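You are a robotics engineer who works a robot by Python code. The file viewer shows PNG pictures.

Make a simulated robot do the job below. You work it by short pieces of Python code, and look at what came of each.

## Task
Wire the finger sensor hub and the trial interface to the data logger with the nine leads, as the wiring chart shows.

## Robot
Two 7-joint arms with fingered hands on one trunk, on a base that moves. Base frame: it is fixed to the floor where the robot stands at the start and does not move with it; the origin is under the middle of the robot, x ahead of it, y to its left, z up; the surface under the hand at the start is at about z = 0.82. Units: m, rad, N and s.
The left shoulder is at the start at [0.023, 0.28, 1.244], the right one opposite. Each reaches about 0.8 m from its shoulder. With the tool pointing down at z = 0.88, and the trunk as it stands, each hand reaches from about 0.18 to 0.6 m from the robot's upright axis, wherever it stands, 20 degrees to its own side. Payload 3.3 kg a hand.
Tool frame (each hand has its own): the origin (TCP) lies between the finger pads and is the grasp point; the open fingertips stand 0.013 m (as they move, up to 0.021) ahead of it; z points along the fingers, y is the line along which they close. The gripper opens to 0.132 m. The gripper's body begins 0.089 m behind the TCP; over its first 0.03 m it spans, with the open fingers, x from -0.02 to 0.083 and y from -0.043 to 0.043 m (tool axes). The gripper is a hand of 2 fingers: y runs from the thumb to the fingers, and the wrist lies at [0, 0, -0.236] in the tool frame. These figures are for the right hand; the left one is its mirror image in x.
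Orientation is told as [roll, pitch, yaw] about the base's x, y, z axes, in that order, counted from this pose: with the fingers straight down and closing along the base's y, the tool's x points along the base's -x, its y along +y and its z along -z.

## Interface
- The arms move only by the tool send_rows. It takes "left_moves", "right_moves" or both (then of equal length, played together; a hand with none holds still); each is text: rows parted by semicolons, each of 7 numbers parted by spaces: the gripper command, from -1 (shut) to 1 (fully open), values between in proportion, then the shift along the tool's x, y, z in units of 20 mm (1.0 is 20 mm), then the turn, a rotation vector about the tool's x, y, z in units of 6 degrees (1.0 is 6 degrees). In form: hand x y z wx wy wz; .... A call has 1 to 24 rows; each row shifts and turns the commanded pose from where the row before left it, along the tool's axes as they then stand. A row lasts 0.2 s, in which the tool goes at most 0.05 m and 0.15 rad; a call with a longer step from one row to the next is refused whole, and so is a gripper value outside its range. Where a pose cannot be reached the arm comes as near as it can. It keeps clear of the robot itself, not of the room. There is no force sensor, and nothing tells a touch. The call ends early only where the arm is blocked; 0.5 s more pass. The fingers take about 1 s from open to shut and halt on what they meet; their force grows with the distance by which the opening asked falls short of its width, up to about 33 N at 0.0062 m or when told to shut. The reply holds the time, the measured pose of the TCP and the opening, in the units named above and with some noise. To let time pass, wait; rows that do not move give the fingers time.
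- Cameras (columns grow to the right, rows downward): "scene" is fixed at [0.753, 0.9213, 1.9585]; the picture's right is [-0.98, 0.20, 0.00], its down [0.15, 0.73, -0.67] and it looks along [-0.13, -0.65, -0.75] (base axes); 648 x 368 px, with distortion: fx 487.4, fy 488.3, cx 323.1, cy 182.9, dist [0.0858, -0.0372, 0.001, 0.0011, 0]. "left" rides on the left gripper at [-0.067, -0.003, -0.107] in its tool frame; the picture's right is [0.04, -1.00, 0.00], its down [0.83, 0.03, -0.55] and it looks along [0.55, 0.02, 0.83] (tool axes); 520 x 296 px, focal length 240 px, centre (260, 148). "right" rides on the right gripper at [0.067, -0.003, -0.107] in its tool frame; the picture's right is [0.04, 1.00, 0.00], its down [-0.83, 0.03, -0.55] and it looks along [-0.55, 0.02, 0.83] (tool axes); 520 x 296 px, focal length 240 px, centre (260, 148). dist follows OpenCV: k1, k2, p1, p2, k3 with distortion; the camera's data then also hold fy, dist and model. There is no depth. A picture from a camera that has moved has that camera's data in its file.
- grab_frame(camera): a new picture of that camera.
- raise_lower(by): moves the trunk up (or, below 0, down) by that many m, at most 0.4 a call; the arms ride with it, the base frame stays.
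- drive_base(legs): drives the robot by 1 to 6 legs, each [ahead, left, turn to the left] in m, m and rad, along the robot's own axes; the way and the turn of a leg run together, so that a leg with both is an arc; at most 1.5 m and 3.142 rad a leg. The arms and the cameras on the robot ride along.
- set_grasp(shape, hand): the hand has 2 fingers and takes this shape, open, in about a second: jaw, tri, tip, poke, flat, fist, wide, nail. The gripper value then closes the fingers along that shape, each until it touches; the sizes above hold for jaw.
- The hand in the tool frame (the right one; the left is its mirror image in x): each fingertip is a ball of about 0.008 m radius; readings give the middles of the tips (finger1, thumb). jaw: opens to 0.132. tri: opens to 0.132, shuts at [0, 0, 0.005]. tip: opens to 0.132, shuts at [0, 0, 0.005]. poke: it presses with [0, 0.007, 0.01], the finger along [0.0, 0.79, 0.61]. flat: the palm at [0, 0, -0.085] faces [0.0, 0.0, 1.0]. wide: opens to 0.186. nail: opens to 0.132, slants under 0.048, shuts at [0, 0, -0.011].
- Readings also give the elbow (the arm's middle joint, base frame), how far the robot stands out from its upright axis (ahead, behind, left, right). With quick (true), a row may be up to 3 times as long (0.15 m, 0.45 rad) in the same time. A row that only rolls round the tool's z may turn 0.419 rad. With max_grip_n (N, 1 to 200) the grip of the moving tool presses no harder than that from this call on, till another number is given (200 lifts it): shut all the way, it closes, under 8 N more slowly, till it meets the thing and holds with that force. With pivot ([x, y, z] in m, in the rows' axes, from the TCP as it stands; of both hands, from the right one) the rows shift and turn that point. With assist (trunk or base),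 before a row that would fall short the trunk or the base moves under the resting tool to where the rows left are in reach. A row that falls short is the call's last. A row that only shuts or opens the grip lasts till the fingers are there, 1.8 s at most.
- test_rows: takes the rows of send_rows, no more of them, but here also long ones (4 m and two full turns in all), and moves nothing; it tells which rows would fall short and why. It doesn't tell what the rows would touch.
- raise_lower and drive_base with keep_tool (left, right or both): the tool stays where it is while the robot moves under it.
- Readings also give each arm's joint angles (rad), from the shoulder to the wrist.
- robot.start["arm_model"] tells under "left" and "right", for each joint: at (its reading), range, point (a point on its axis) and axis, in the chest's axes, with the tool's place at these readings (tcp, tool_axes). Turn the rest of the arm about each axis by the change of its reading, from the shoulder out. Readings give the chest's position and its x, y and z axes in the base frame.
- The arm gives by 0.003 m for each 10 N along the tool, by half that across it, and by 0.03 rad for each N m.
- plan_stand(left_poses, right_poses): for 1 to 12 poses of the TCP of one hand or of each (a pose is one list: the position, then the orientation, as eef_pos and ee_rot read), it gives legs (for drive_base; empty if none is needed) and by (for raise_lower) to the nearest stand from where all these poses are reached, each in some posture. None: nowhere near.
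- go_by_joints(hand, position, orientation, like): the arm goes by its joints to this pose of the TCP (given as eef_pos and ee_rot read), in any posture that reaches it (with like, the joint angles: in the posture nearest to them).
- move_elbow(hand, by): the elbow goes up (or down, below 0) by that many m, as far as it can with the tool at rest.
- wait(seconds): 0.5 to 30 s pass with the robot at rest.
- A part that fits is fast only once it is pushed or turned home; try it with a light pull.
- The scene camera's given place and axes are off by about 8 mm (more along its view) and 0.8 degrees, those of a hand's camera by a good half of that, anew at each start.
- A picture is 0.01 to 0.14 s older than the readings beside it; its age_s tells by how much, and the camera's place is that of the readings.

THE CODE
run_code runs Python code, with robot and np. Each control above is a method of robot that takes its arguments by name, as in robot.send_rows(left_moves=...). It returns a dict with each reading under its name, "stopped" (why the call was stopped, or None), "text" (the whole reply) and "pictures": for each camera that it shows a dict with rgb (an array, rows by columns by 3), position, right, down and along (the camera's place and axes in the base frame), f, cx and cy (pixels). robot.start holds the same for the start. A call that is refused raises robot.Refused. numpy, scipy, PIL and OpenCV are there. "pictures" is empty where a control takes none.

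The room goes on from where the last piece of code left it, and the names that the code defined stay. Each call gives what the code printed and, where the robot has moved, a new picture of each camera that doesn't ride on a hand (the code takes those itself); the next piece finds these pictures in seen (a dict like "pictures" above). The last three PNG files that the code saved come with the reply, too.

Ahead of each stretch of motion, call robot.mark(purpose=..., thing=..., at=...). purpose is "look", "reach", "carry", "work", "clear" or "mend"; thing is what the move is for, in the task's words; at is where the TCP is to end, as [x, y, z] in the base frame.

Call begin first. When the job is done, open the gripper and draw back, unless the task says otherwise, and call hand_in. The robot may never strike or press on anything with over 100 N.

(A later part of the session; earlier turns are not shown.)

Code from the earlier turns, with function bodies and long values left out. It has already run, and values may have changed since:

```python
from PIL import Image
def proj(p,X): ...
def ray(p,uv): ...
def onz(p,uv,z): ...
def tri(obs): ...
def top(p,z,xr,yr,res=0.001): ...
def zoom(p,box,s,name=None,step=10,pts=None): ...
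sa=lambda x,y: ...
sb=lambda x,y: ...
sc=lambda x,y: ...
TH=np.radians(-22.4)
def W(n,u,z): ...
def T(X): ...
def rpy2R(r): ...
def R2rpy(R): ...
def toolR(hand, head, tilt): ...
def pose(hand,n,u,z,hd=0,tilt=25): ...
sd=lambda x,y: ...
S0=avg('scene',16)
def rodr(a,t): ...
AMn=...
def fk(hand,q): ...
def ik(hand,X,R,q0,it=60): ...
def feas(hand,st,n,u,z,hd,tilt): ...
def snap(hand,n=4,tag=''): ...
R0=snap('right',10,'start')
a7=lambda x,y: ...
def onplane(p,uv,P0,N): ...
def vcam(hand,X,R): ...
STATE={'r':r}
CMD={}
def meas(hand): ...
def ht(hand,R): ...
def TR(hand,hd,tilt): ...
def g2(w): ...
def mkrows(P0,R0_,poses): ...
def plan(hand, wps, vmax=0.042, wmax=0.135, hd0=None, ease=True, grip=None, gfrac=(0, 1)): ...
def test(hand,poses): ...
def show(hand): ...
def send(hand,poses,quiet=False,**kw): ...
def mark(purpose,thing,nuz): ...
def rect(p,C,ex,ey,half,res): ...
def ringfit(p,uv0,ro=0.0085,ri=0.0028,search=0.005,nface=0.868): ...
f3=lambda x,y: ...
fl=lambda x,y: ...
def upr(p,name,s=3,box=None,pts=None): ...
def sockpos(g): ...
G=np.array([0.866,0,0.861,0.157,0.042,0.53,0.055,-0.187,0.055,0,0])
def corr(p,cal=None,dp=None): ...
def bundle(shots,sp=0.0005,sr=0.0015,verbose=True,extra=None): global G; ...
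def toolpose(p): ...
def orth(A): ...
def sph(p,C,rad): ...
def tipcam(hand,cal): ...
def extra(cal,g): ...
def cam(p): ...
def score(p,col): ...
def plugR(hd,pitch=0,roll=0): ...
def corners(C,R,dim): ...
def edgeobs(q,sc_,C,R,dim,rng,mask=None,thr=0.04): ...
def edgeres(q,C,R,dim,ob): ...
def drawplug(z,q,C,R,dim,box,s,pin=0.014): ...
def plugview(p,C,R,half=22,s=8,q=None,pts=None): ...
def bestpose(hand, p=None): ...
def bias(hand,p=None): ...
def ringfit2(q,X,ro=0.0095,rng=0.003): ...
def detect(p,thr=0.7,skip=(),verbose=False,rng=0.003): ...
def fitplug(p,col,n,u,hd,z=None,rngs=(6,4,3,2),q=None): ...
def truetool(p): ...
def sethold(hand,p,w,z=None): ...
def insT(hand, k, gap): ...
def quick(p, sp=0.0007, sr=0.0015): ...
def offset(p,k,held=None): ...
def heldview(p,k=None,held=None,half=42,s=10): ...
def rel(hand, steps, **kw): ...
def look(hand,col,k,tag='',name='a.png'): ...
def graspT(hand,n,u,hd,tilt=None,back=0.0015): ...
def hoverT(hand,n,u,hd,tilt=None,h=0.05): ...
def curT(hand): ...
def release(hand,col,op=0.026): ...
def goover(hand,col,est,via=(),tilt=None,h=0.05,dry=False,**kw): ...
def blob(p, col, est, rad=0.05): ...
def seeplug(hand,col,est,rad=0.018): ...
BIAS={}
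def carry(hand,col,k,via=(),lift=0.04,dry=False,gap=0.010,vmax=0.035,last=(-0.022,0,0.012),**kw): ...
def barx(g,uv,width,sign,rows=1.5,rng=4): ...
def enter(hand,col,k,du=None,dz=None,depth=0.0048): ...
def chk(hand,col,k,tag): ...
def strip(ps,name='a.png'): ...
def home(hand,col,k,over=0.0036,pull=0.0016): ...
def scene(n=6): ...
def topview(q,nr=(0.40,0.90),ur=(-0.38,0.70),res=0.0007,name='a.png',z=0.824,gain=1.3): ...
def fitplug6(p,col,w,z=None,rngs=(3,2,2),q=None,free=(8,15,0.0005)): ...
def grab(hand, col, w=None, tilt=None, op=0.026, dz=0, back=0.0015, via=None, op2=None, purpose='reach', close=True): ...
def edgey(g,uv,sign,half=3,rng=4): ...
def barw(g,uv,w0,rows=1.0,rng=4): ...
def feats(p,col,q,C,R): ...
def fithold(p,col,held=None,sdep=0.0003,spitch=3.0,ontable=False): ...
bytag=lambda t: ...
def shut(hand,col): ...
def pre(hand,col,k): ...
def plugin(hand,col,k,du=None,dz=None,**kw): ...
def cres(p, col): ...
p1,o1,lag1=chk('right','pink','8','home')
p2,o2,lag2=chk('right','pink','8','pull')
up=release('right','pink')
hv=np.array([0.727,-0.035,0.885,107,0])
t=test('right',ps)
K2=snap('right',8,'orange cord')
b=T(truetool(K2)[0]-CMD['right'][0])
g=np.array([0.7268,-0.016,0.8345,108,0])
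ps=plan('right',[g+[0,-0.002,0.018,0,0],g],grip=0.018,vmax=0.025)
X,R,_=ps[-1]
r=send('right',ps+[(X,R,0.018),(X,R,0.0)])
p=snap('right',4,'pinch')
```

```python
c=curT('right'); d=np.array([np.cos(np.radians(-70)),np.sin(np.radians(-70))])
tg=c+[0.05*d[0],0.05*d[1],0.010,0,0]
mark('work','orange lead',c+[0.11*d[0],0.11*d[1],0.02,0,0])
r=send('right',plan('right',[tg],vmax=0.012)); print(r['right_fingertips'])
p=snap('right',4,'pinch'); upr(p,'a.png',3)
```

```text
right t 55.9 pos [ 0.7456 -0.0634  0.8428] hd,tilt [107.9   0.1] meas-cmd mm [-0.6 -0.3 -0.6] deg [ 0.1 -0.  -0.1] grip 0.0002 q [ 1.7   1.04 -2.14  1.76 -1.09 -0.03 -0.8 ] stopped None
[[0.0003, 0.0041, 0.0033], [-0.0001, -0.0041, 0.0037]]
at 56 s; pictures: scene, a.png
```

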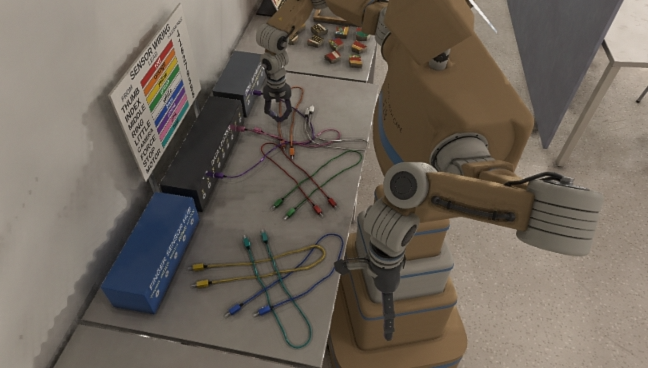

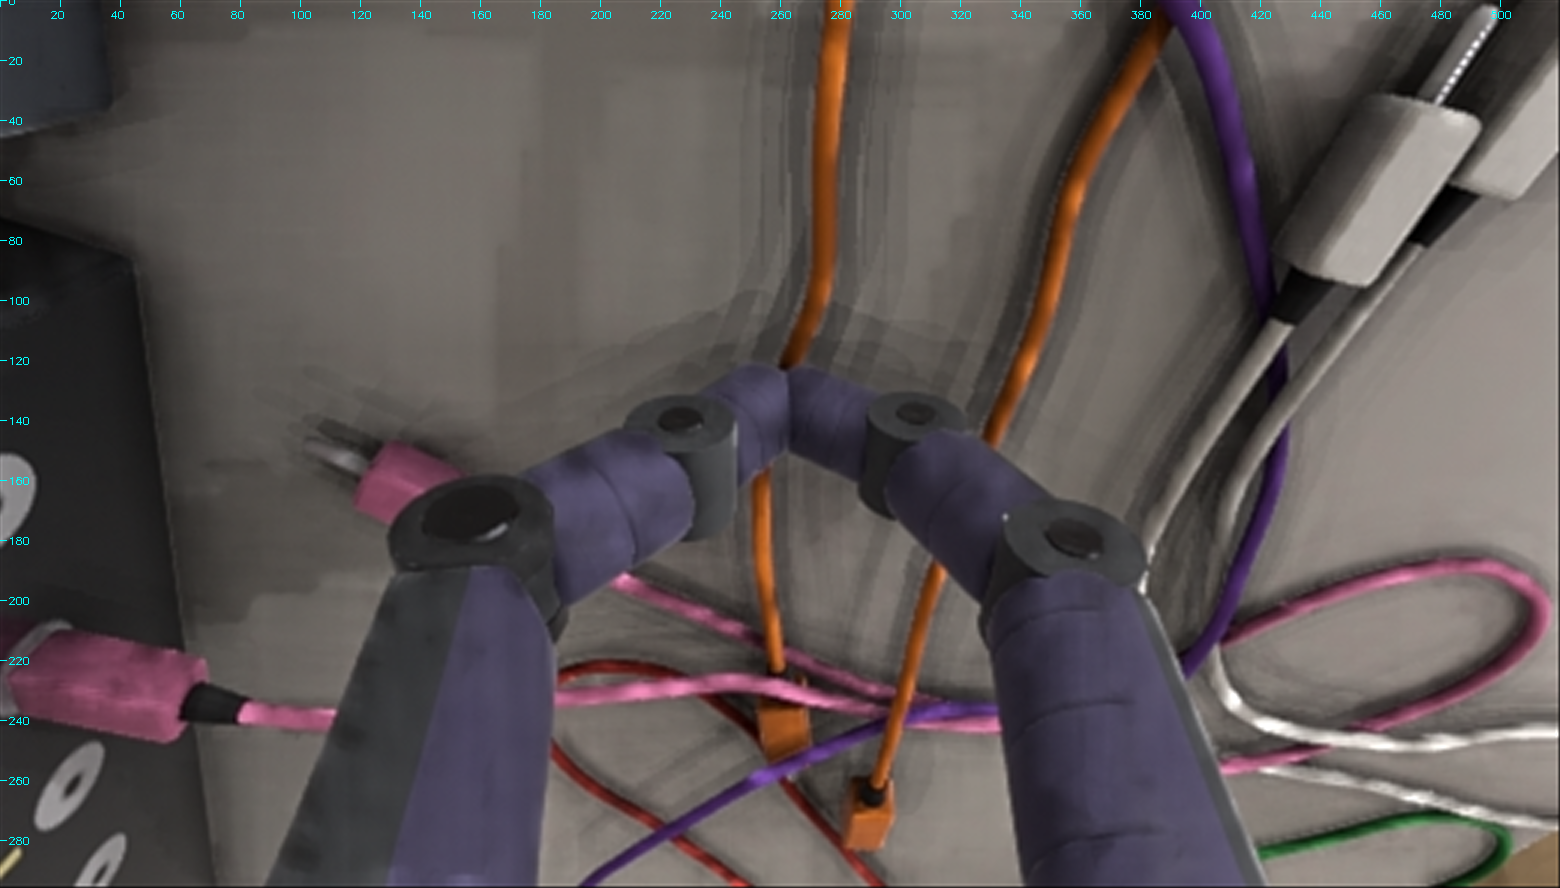

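```python
c=curT('right'); d=np.array([np.cos(np.radians(-73)),np.sin(np.radians(-73))])
tg=c+[0.06*d[0],0.06*d[1],0.008,0,0]
r=send('right',plan('right',[tg],vmax=0.014)); print(r['right_fingertips'])
p=snap('right',4,'pinch'); upr(p,'a.png',3); topview(scene(6),(0.5,0.9),(-0.38,0.25),0.0005,'b.png')
```

```text
right t 57.4 pos [ 0.7638 -0.1223  0.8518] hd,tilt [107.9   0.1] meas-cmd mm [ 0.  -1.7  0.4] deg [ 0.1 -0.  -0.1] grip 0.0002 q [ 1.73  1.16 -2.16  1.65 -1.11  0.03 -1.02] stopped None
[[0.0003, 0.0041, 0.0033], [-0.0001, -0.0041, 0.0037]]
at 58 s; pictures: scene, a.png, b.png
```

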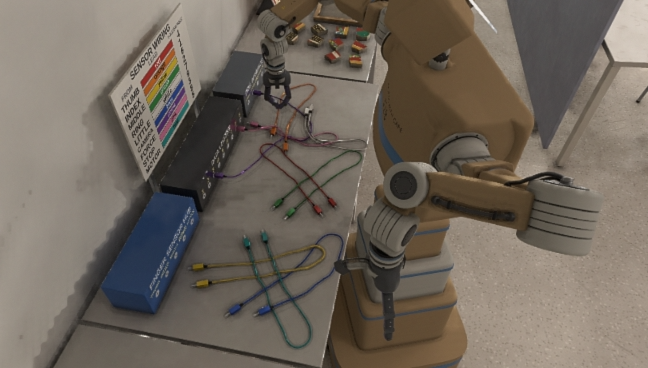

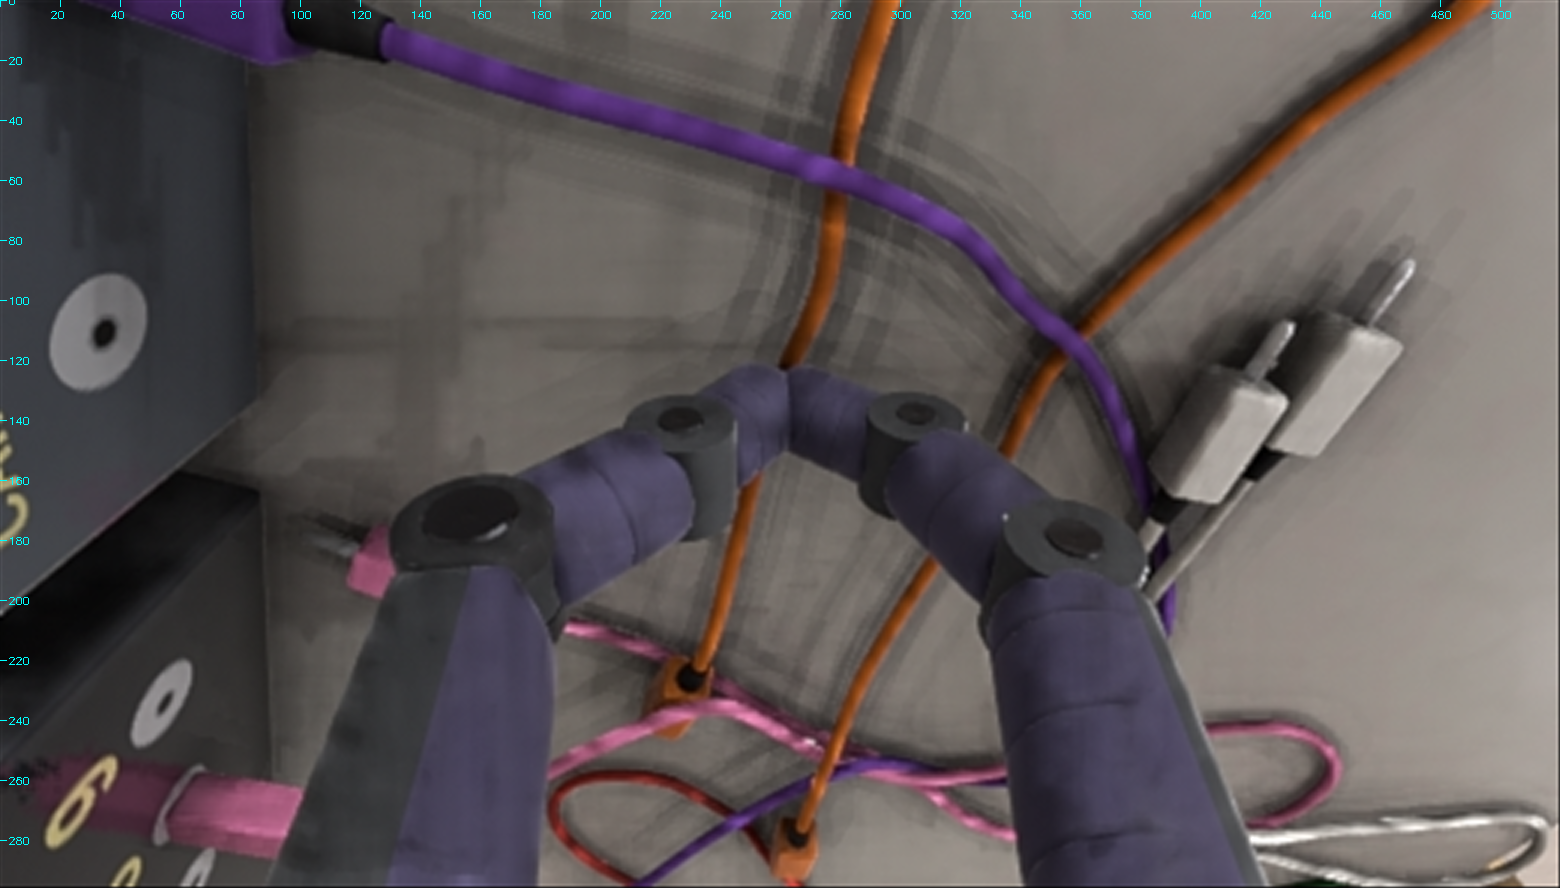

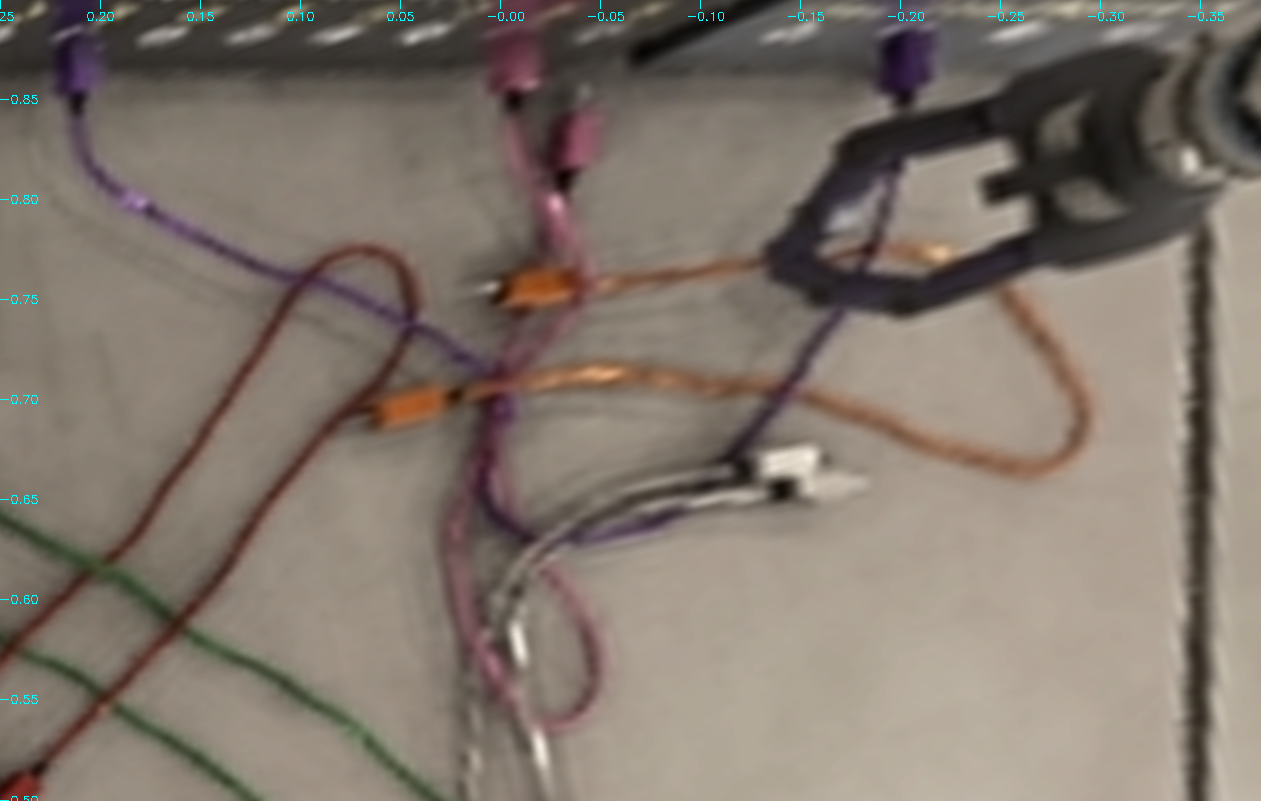

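```python
c=curT('right')
tg=c+[0.0,-0.022,0.035,0,0]
r=send('right',plan('right',[tg],vmax=0.014)); print(r['right_fingertips'])
p=snap('right',4,'pinch'); upr(p,'a.png',3); topview(scene(6),(0.5,0.9),(-0.38,0.25),0.0005,'b.png')
```

```text
right t 59.3 pos [ 0.7602 -0.1444  0.8864] hd,tilt [107.9   0.1] meas-cmd mm [-3.6 -1.9 -0. ] deg [ 0.1 -0.  -0.1] grip 0.0002 q [ 1.84  1.24 -2.13  1.67 -1.24  0.05 -1.08] stopped None
[[0.0003, 0.0041, 0.0033], [-0.0001, -0.0041, 0.0037]]
at 59 s; pictures: scene, a.png, b.png
```

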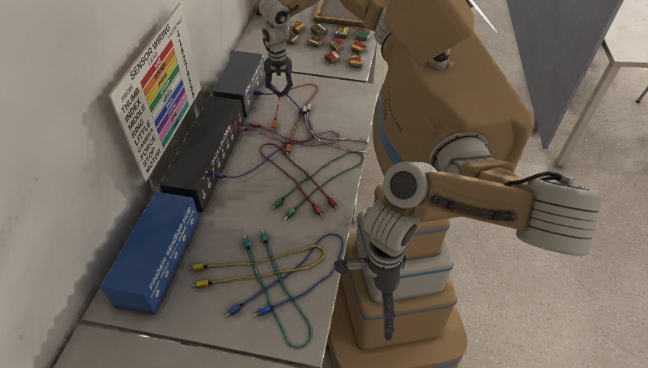

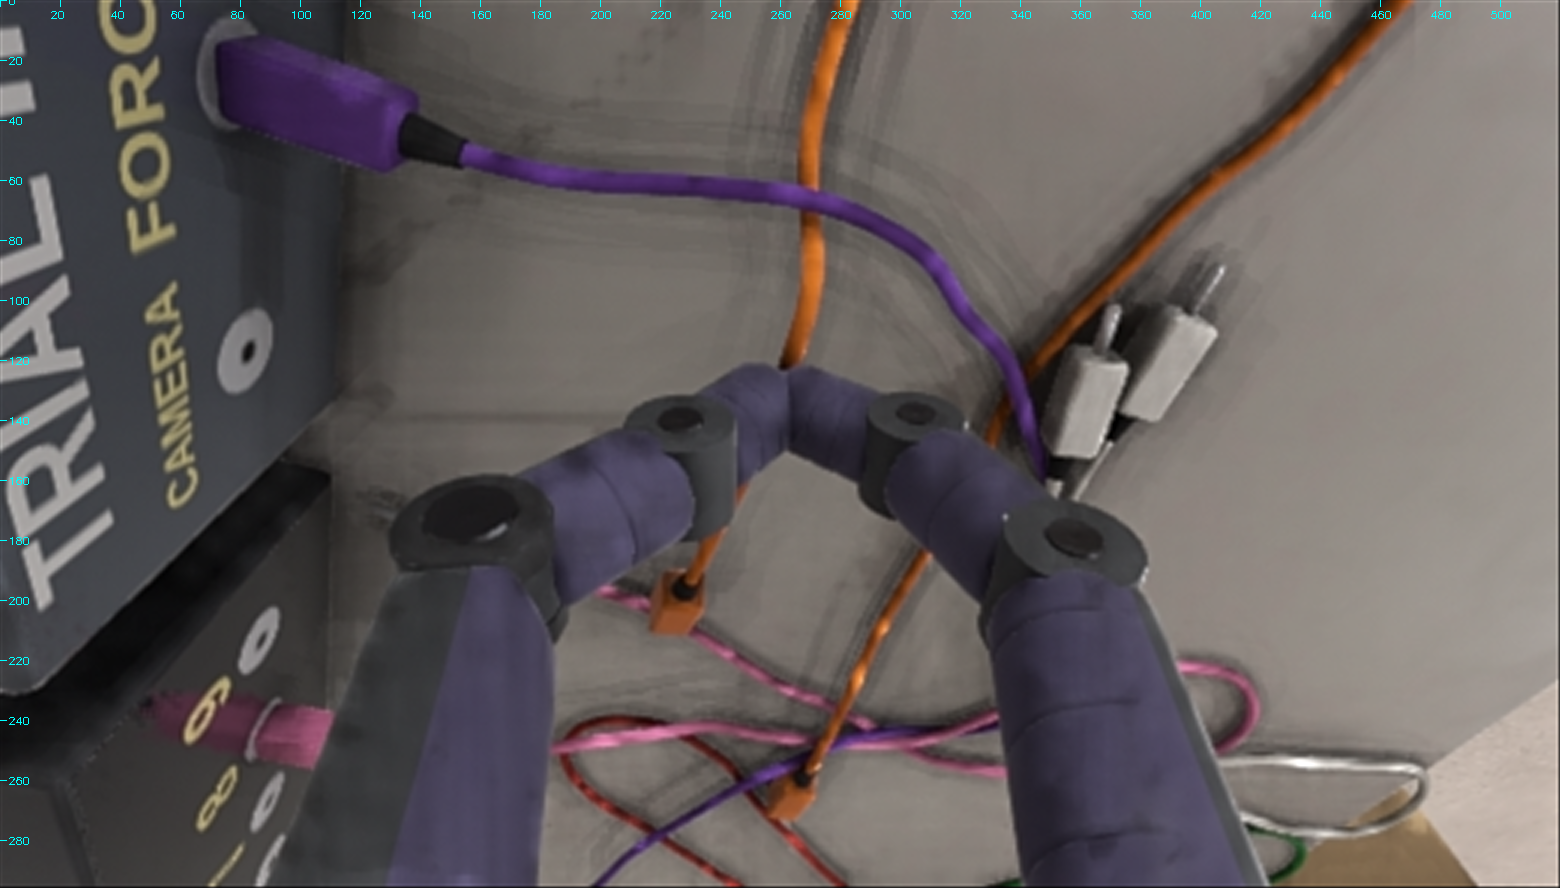

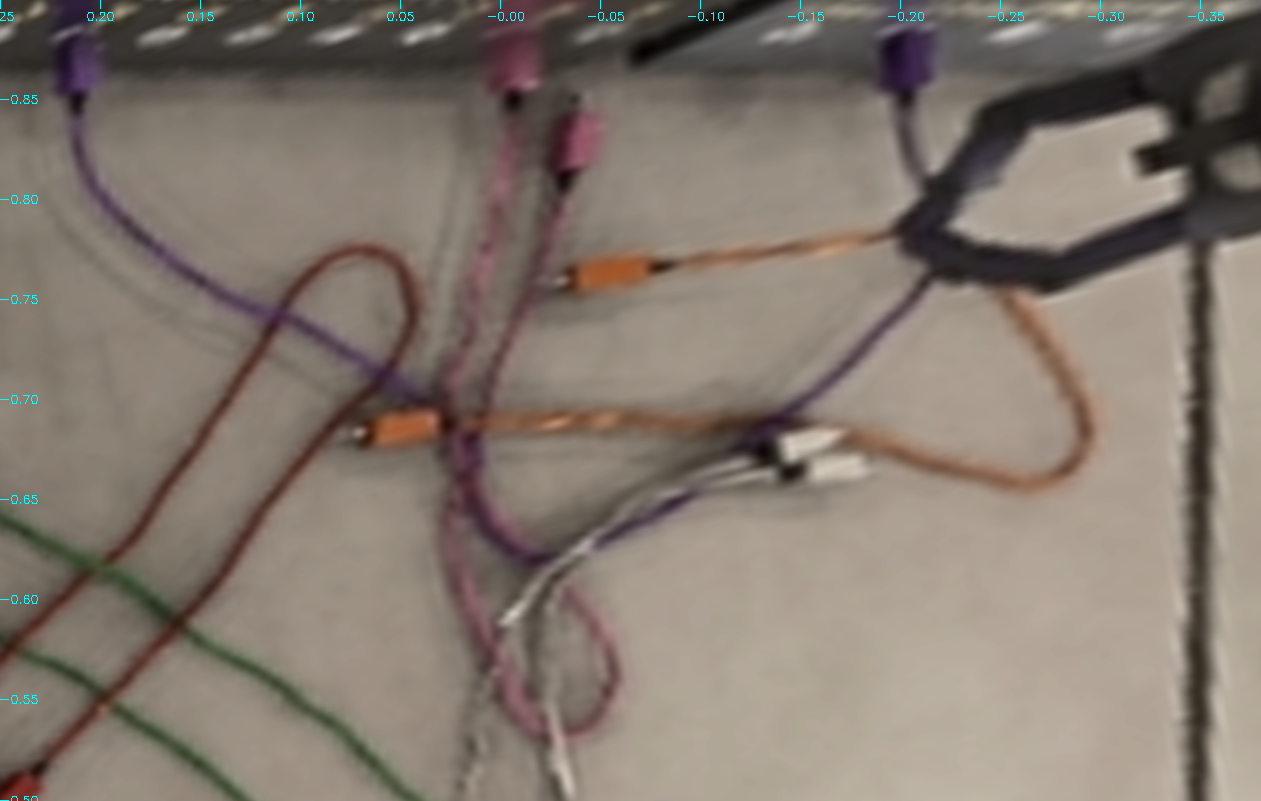

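```python
c=curT('right')
tg=c+[0.0,-0.010,-0.046,0,0]
mark('carry','orange lead',tg)
ps=plan('right',[tg],vmax=0.018); X,R,_=ps[-1]
send('right',ps+[(X,R,0.02)],quiet=True)
c=curT('right')
w=goover('right','orange',np.array([0.757,-0.052,100]),via=[c+[0,0.005,0.03,0,3]],vmax=0.03)
```

```text
right t 62.7 pos [ 0.7562 -0.0689  0.8872] hd,tilt [100.1  17.8] meas-cmd mm [-3.  -1.4  2. ] deg [-0.2 -0.1  0.1] grip 0.0302 q [ 1.72  1.26 -2.01  1.64 -1.07  0.27 -0.96] stopped None
plug [  0.7635  -0.0362 108.7114] n 57 rms 0.47 moved [ 6.5 15.8  8.7] obs []
at 63 s; pictures: scene, a.png
```

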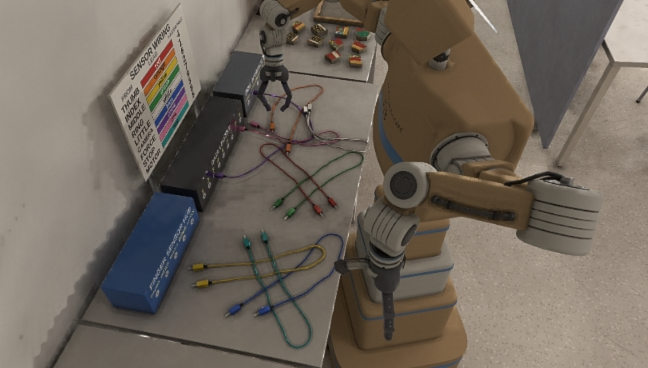

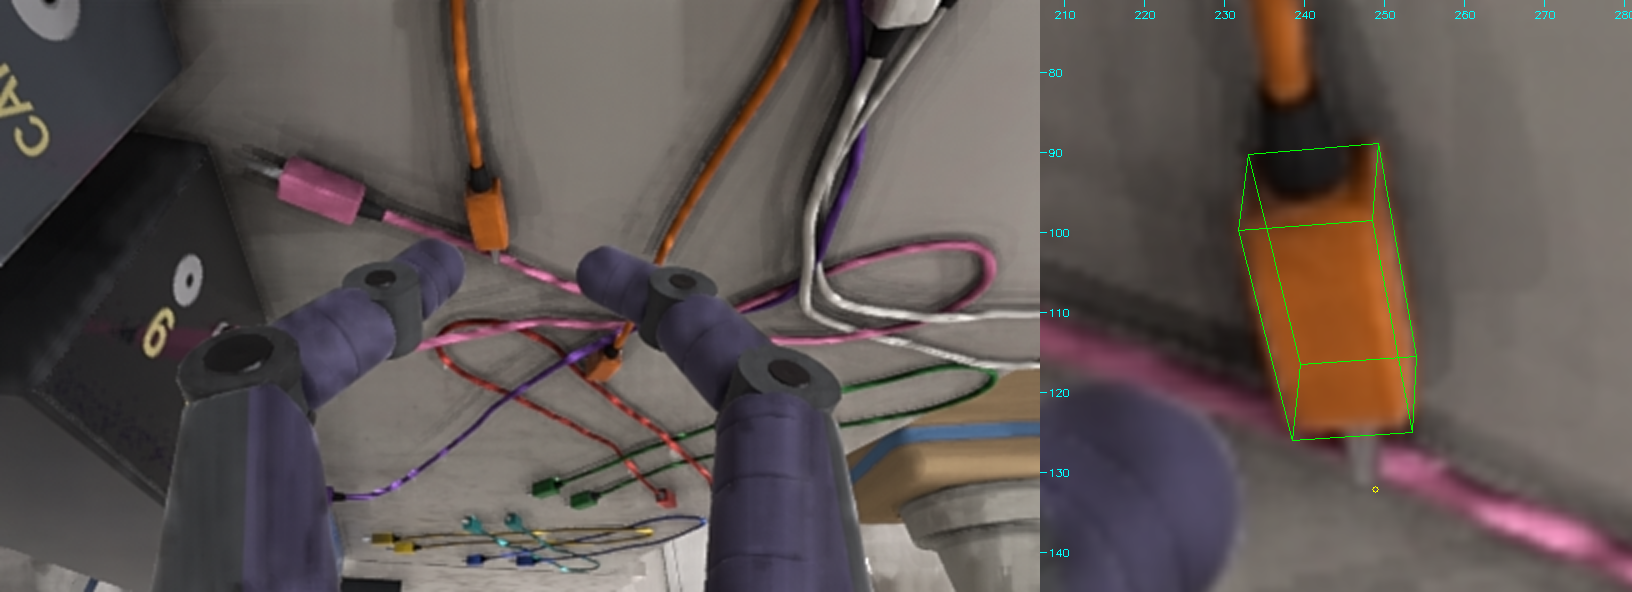

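```python
p,w=STATE['over']; v6,(C6,R6_),e=fitplug6(p,'orange',w); print(v6,e)
Image.fromarray(plugview(p,C6,R6_,30,12)).save('b.png')
w2=w.copy(); w2[:2]+=0.0006*np.array([np.sin(np.radians(w2[2])),-np.cos(np.radians(w2[2]))])-0.001*np.array([np.cos(np.radians(w2[2])),np.sin(np.radians(w2[2]))])
grab('right','orange',w2,op=0.027,back=0.002)
```

```text
[  0.7635  -0.0382 107.5455 -13.4476   4.2932   0.0003] 0.41910052266909725
bias [-2.9 -2.   1.4]
down: high by mm -0.8 [[-0.0001, 0.0211, 0.0049], [0.0003, -0.0216, 0.0054]]
held Ct [-0.9  1.5  9.6] yaw,pitch [0.3 1.2] tool z 0.8349 obs [] grip 0.0109 [[0.0005, 0.0138, 0.0043], [0.0002, -0.0104, 0.0036]] {'boot': [264.1, 12.0, 14.0], 'back': [264.5, 11.7, 24.4], 'front': [262.3, 12.9, 20.8], 'yf': [155.6, 13.1], 'yb': [119.5, 20.6]} [ 0.24 -0.26  0.02 -0.03  0.  ]
at 66 s; pictures: scene, b.png, a.png
```

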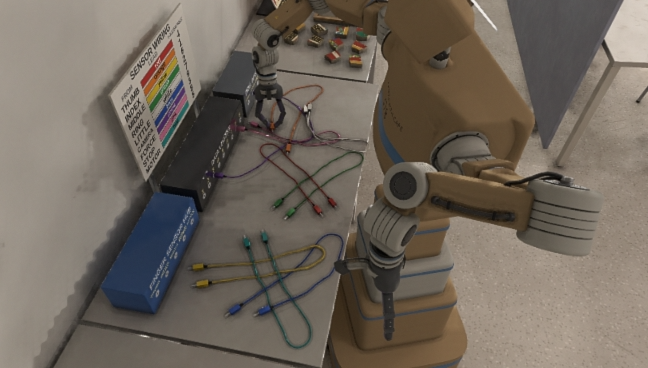

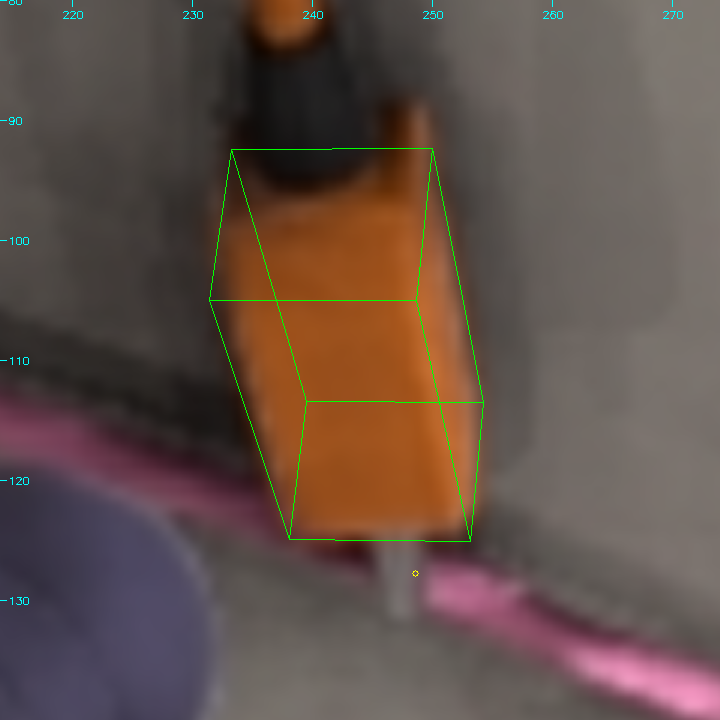

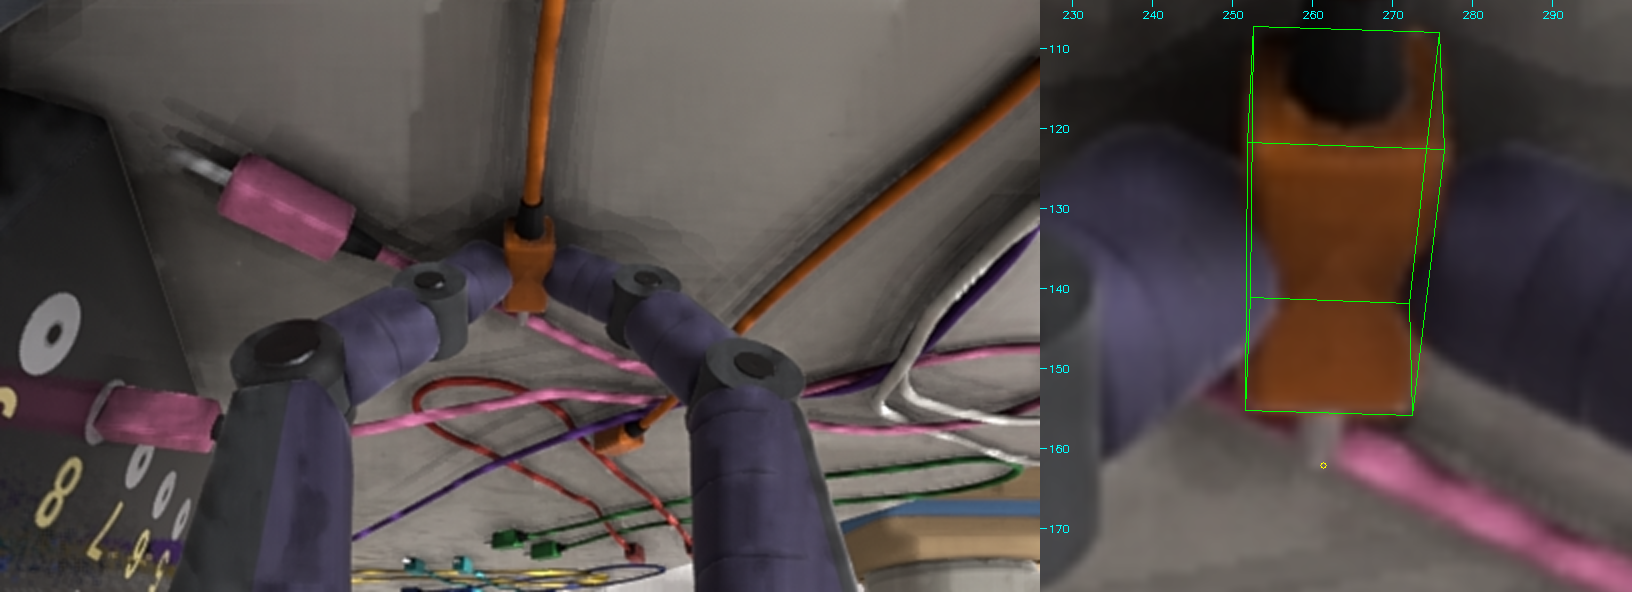

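```python
carry('right','orange','1',via=[(0.75,0.10,0.925,70,18),(0.765,0.26,0.905,22,18)],gap=0.012,last=(-0.018,-0.004,0.008))
topview(scene(6),(0.4,0.9),(-0.38,0.5),0.0006,'b.png')
```

```text
18 right hand would fall short: row 17, 18 (row 17: the arm would meet the robot's body; short by 0.009 m and 0.017 rad; another posture of the arm reaches the last pose; with assist the robot looks for a place from which the rows are in reach)
right fingertips at the last pose, as now bent (base frame): [[0.893, -0.002, 0.865], [0.883, -0.024, 0.865]]
Traceback (most recent call last):
  File "code58", line 2, in <module>
    carry('right','orange','1',via=[(0.75,0.10,0.925,70,18),(0.765,0.26,0.905,22,18)],gap=0.012,last=(-0.018,-0.004,0.008))
    ~~~~~^^^^^^^^^^^^^^^^^^^^^^^^^^^^^^^^^^^^^^^^^^^^^^^^^^^^^^^^^^^^^^^^^^^^^^^^^^^^^^^^^^^^^^^^^^^^^^^^^^^^^^^^^^^^^^^^^^
  File "code34", line 9, in carry
    assert t.startswith('every')
           ~~~~~~~~~~~~^^^^^^^^^
AssertionError
at 66 s; pictures: scene
```

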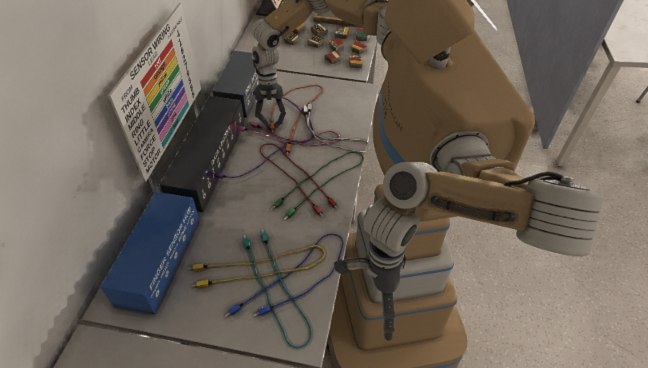

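```python
for h in AMn: AMn[h]['rg'][1,0]=-0.05
SU={k:float(T(X)[1]) for k,X in sockpos(G).items()}; print({k:round(v,3) for k,v in SU.items()})
print('legs',T(onz(cam(R0),[(372,87),(372,92),(376,85),(395,80),(394,85)],0)),T(onz(corr(S0),[(353,221.5)],0)))
def rsq(h,r_):
    o=[]
    for k,(sx,sy) in enumerate([(1,1),(-1,1),(-1,-1),(1,-1)]):
        for a in np.linspace(0,90,6): o.append([sx*(h-r_)+r_*np.cos(np.radians(a+90*k)),sy*(h-r_)+r_*np.sin(np.radians(a+90*k))])
    return np.array(o)
o=rsq(0.28,0.1); zoom(S0,(370,200,560,368),5,'a.png',20,proj(corr(S0),np.c_[o,np.full(len(o),0.17)]))
sts=[(0.28,0.30,30,0),(0.28,0.33,35,0),(0.28,0.33,35,0.05),(0.28,0.33,40,0.05),(0.27,0.36,45,0.05)]
for k in ['THUMB','INDEX','RING','LITTLE','1','7','STOP']:
    print(k.ljust(7),np.round([feas('right',st,0.851,SU[k],0.868,0,18)[0] for st in sts],2))
for k,(n,u,hd) in {'pnk1':(.83,-.035,-15),'whtA':(.675,-.145,-75),'whtB':(.66,-.16,-85),'grn1':(.657,.281,65),'grn2':(.611,.308,65),'red1':(.538,.281,139),'red2':(.501,.245,134),'orgB':(.685,.05,95)}.items():
    print(k.ljust(7),np.round([feas('right',st,n,u,0.835,hd,18)[0] for st in sts],2),np.round([feas('right',st,n,u,0.89,hd,18)[0] for st in sts],2))
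```

```text
{'1': 0.325, '2': 0.283, '3': 0.241, '4': 0.199, '5': 0.156, '6': 0.114, '7': 0.072, '8': 0.03, '9': -0.013, 'THUMB': 0.644, 'INDEX': 0.588, 'MIDDLE': 0.532, 'RING': 0.476, 'LITTLE': 0.42, 'CAMERA': -0.106, 'FORCE': -0.161, 'STOP': -0.216, 'MOTOR': -0.272}
legs [[0.4925 0.6627 0.    ]
 [0.515  0.6809 0.    ]
 [0.4747 0.675  0.    ]
 [0.4107 0.7486 0.    ]
 [0.4341 0.7627 0.    ]] [[ 0.4915 -0.3059  0.    ]]
THUMB   [-0.31 -0.28 -0.29 -0.17 -0.07]
INDEX   [-0.26 -0.2  -0.23 -0.17  0.09]
RING    [-0.08  0.08  0.09  0.23  0.35]
LITTLE  [0.02 0.31 0.29 0.35 0.37]
1       [0.33 0.34 0.39 0.38 0.39]
7       [0.39 0.41 0.62 0.61 0.62]
STOP    [0.81 0.74 0.81 0.59 0.15]
pnk1    [0.52 0.66 0.78 0.73 0.75] [0.28 0.54 0.65 0.61 0.62]
whtA    [0.4  0.44 0.56 0.55 0.51] [0.26 0.31 0.42 0.42 0.51]
whtB    [0.42 0.47 0.59 0.58 0.45] [0.29 0.34 0.45 0.45 0.47]
grn1    [0.31 0.17 0.33 0.26 0.19] [0.17 0.01 0.15 0.07 0.  ]
grn2    [0.26 0.11 0.28 0.21 0.13] [ 0.12 -0.03  0.09  0.01 -0.04]
red1    [0.27 0.12 0.29 0.22 0.14] [ 0.13 -0.02  0.1   0.03 -0.03]
red2    [ 0.08 -0.02  0.15  0.1   0.06] [-0.04 -0.12 -0.03 -0.06 -0.08]
orgB    [0.41 0.42 0.55 0.52 0.61] [0.3  0.3  0.4  0.38 0.46]
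at 66 s; pictures: a.png
```

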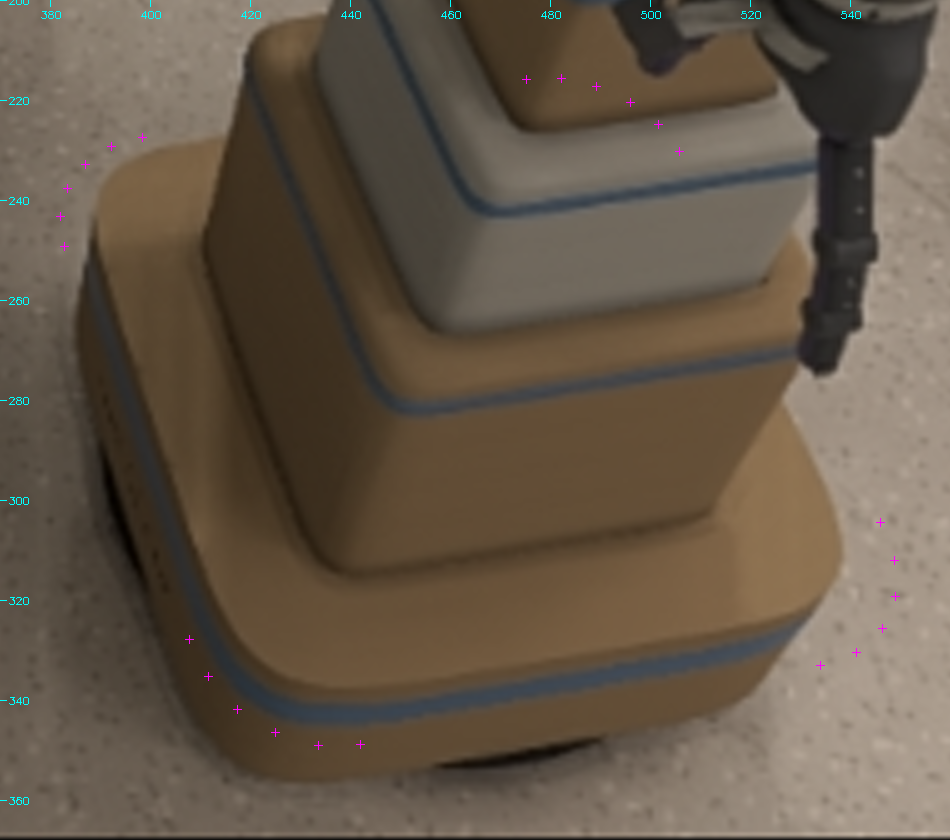

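```python
def base():
    x,y,h=STATE['r']['robot x, y, heading']; t=T(np.array([x,y,0])); return np.array([t[0],t[1],np.degrees(h-TH)])
def legto(n,u,ph,frm=None):
    b=base() if frm is None else np.array(frm); th=np.radians(ph-b[2]); a=np.radians(b[2])+th/2
    d=np.array([n-b[0],u-b[1]]); k=1 if abs(th)<1e-6 else (th/2)/np.sin(th/2)
    return [float(k*(d[0]*np.cos(a)+d[1]*np.sin(a))),float(k*(-d[0]*np.sin(a)+d[1]*np.cos(a))),float(th)]
def resync(p=None):
    for h in ('left','right'): CMD[h]=meas(h); BIAS[h]=np.zeros(3)
def drive(legs,**kw):
    r=robot.drive_base(legs=legs,**kw); STATE['r']=r; resync(); print('base',base(),'stopped',r['stopped'],'chest z',r['chest position'][2]); return r
print(base(),legto(0.275,0.34,38))
c=curT('right'); mark('carry','orange lead',insT('right','1',0.012))
send('right',plan('right',[c+[0,0,0.035,0,0],(0.725,-0.005,0.925,55,18)]))
drive([legto(0.275,0.34,38)]); show('right')
topview(scene(6),(0.4,0.9),(-0.38,0.7),0.0007,'b.png')
```

```text
[ 0.2689  0.2021 22.3427] [0.07483504130801868, 0.11649226920748483, 0.2732713633111154]
right t 67.9 pos [ 0.7218 -0.0043  0.927 ] hd,tilt [54.9 18.2] meas-cmd mm [-3.2  0.7  2. ] deg [ 0.2 -0.1 -0.1] grip 0.0105 q [ 1.78  1.3  -1.92  2.2  -1.1  -0.15  0.28] stopped None
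base [ 0.2735  0.3388 38.5574] stopped None chest z 1.2438
right t 70.1 pos [0.767  0.2683 0.9263] hd,tilt [71.5 18.2] meas-cmd mm [0. 0. 0.] deg [0. 0. 0.] grip 0.0105 q [ 1.78  1.3  -1.92  2.2  -1.1  -0.15  0.27] stopped None
at 70 s; pictures: scene, b.png
```

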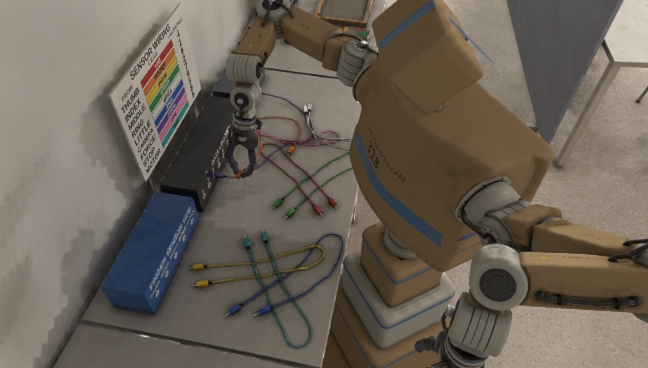

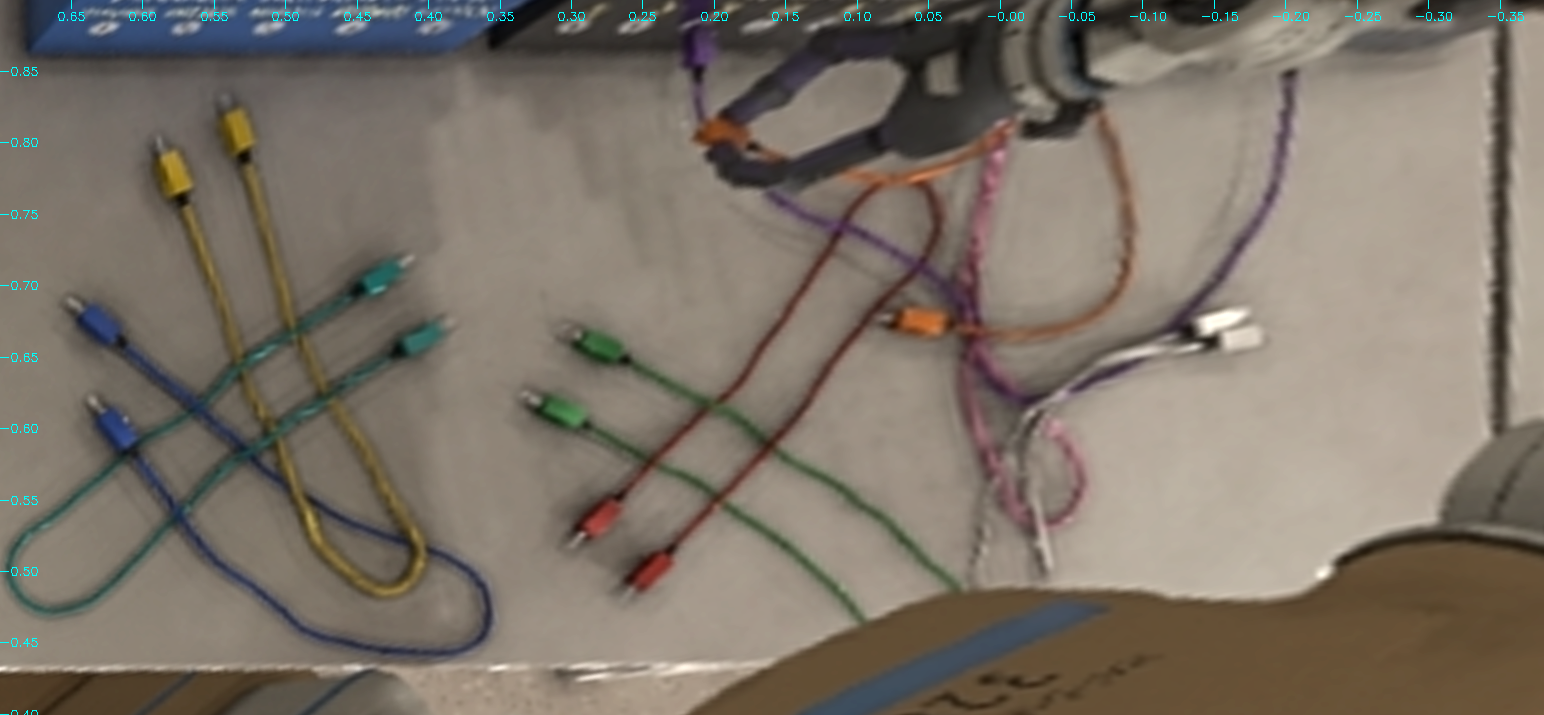

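```python
carry('right','orange','1',lift=0,via=[(0.765,0.312,0.90,25,18)],gap=0.012,last=(-0.018,-0.002,0.006))
topview(scene(6),(0.55,0.9),(-0.3,0.4),0.0005,'b.png')
```

```text
right t 72.8 pos [0.8229 0.3247 0.867 ] hd,tilt [-0.2 16.7] meas-cmd mm [-0.7  0.9 -1.2] deg [-0.1  0.2 -0.2] grip 0.0103 q [ 1.63  0.72 -2.02  1.77 -1.2  -0.34  1.72] stopped None
obs ['1', '4', 'RING', 'LITTLE'] res 0.08 slip [ 0.7 -0.4 -0.   0.5  3.4] tip mm [-12.2   3.5   0.6] ang [0.5 3.5] bias [-0.4  2.6 -1.3] dp [ 0.5  0.6 -0.7 -0.1  0.2  0. ]
{'boot': [265.6, 18.0, 13.7], 'back': [265.2, 17.9, 24.4], 'front': [263.7, 9.5, 21.2], 'yf': [156.9, 9.3], 'yb': [118.8, 22.7]} [-0.14  0.15 -0.01 -0.05  0.04] [[0.0, 0.0109, 0.003], [0.0001, -0.0097, 0.0031]]
at 73 s; pictures: scene, a.png, b.png
```

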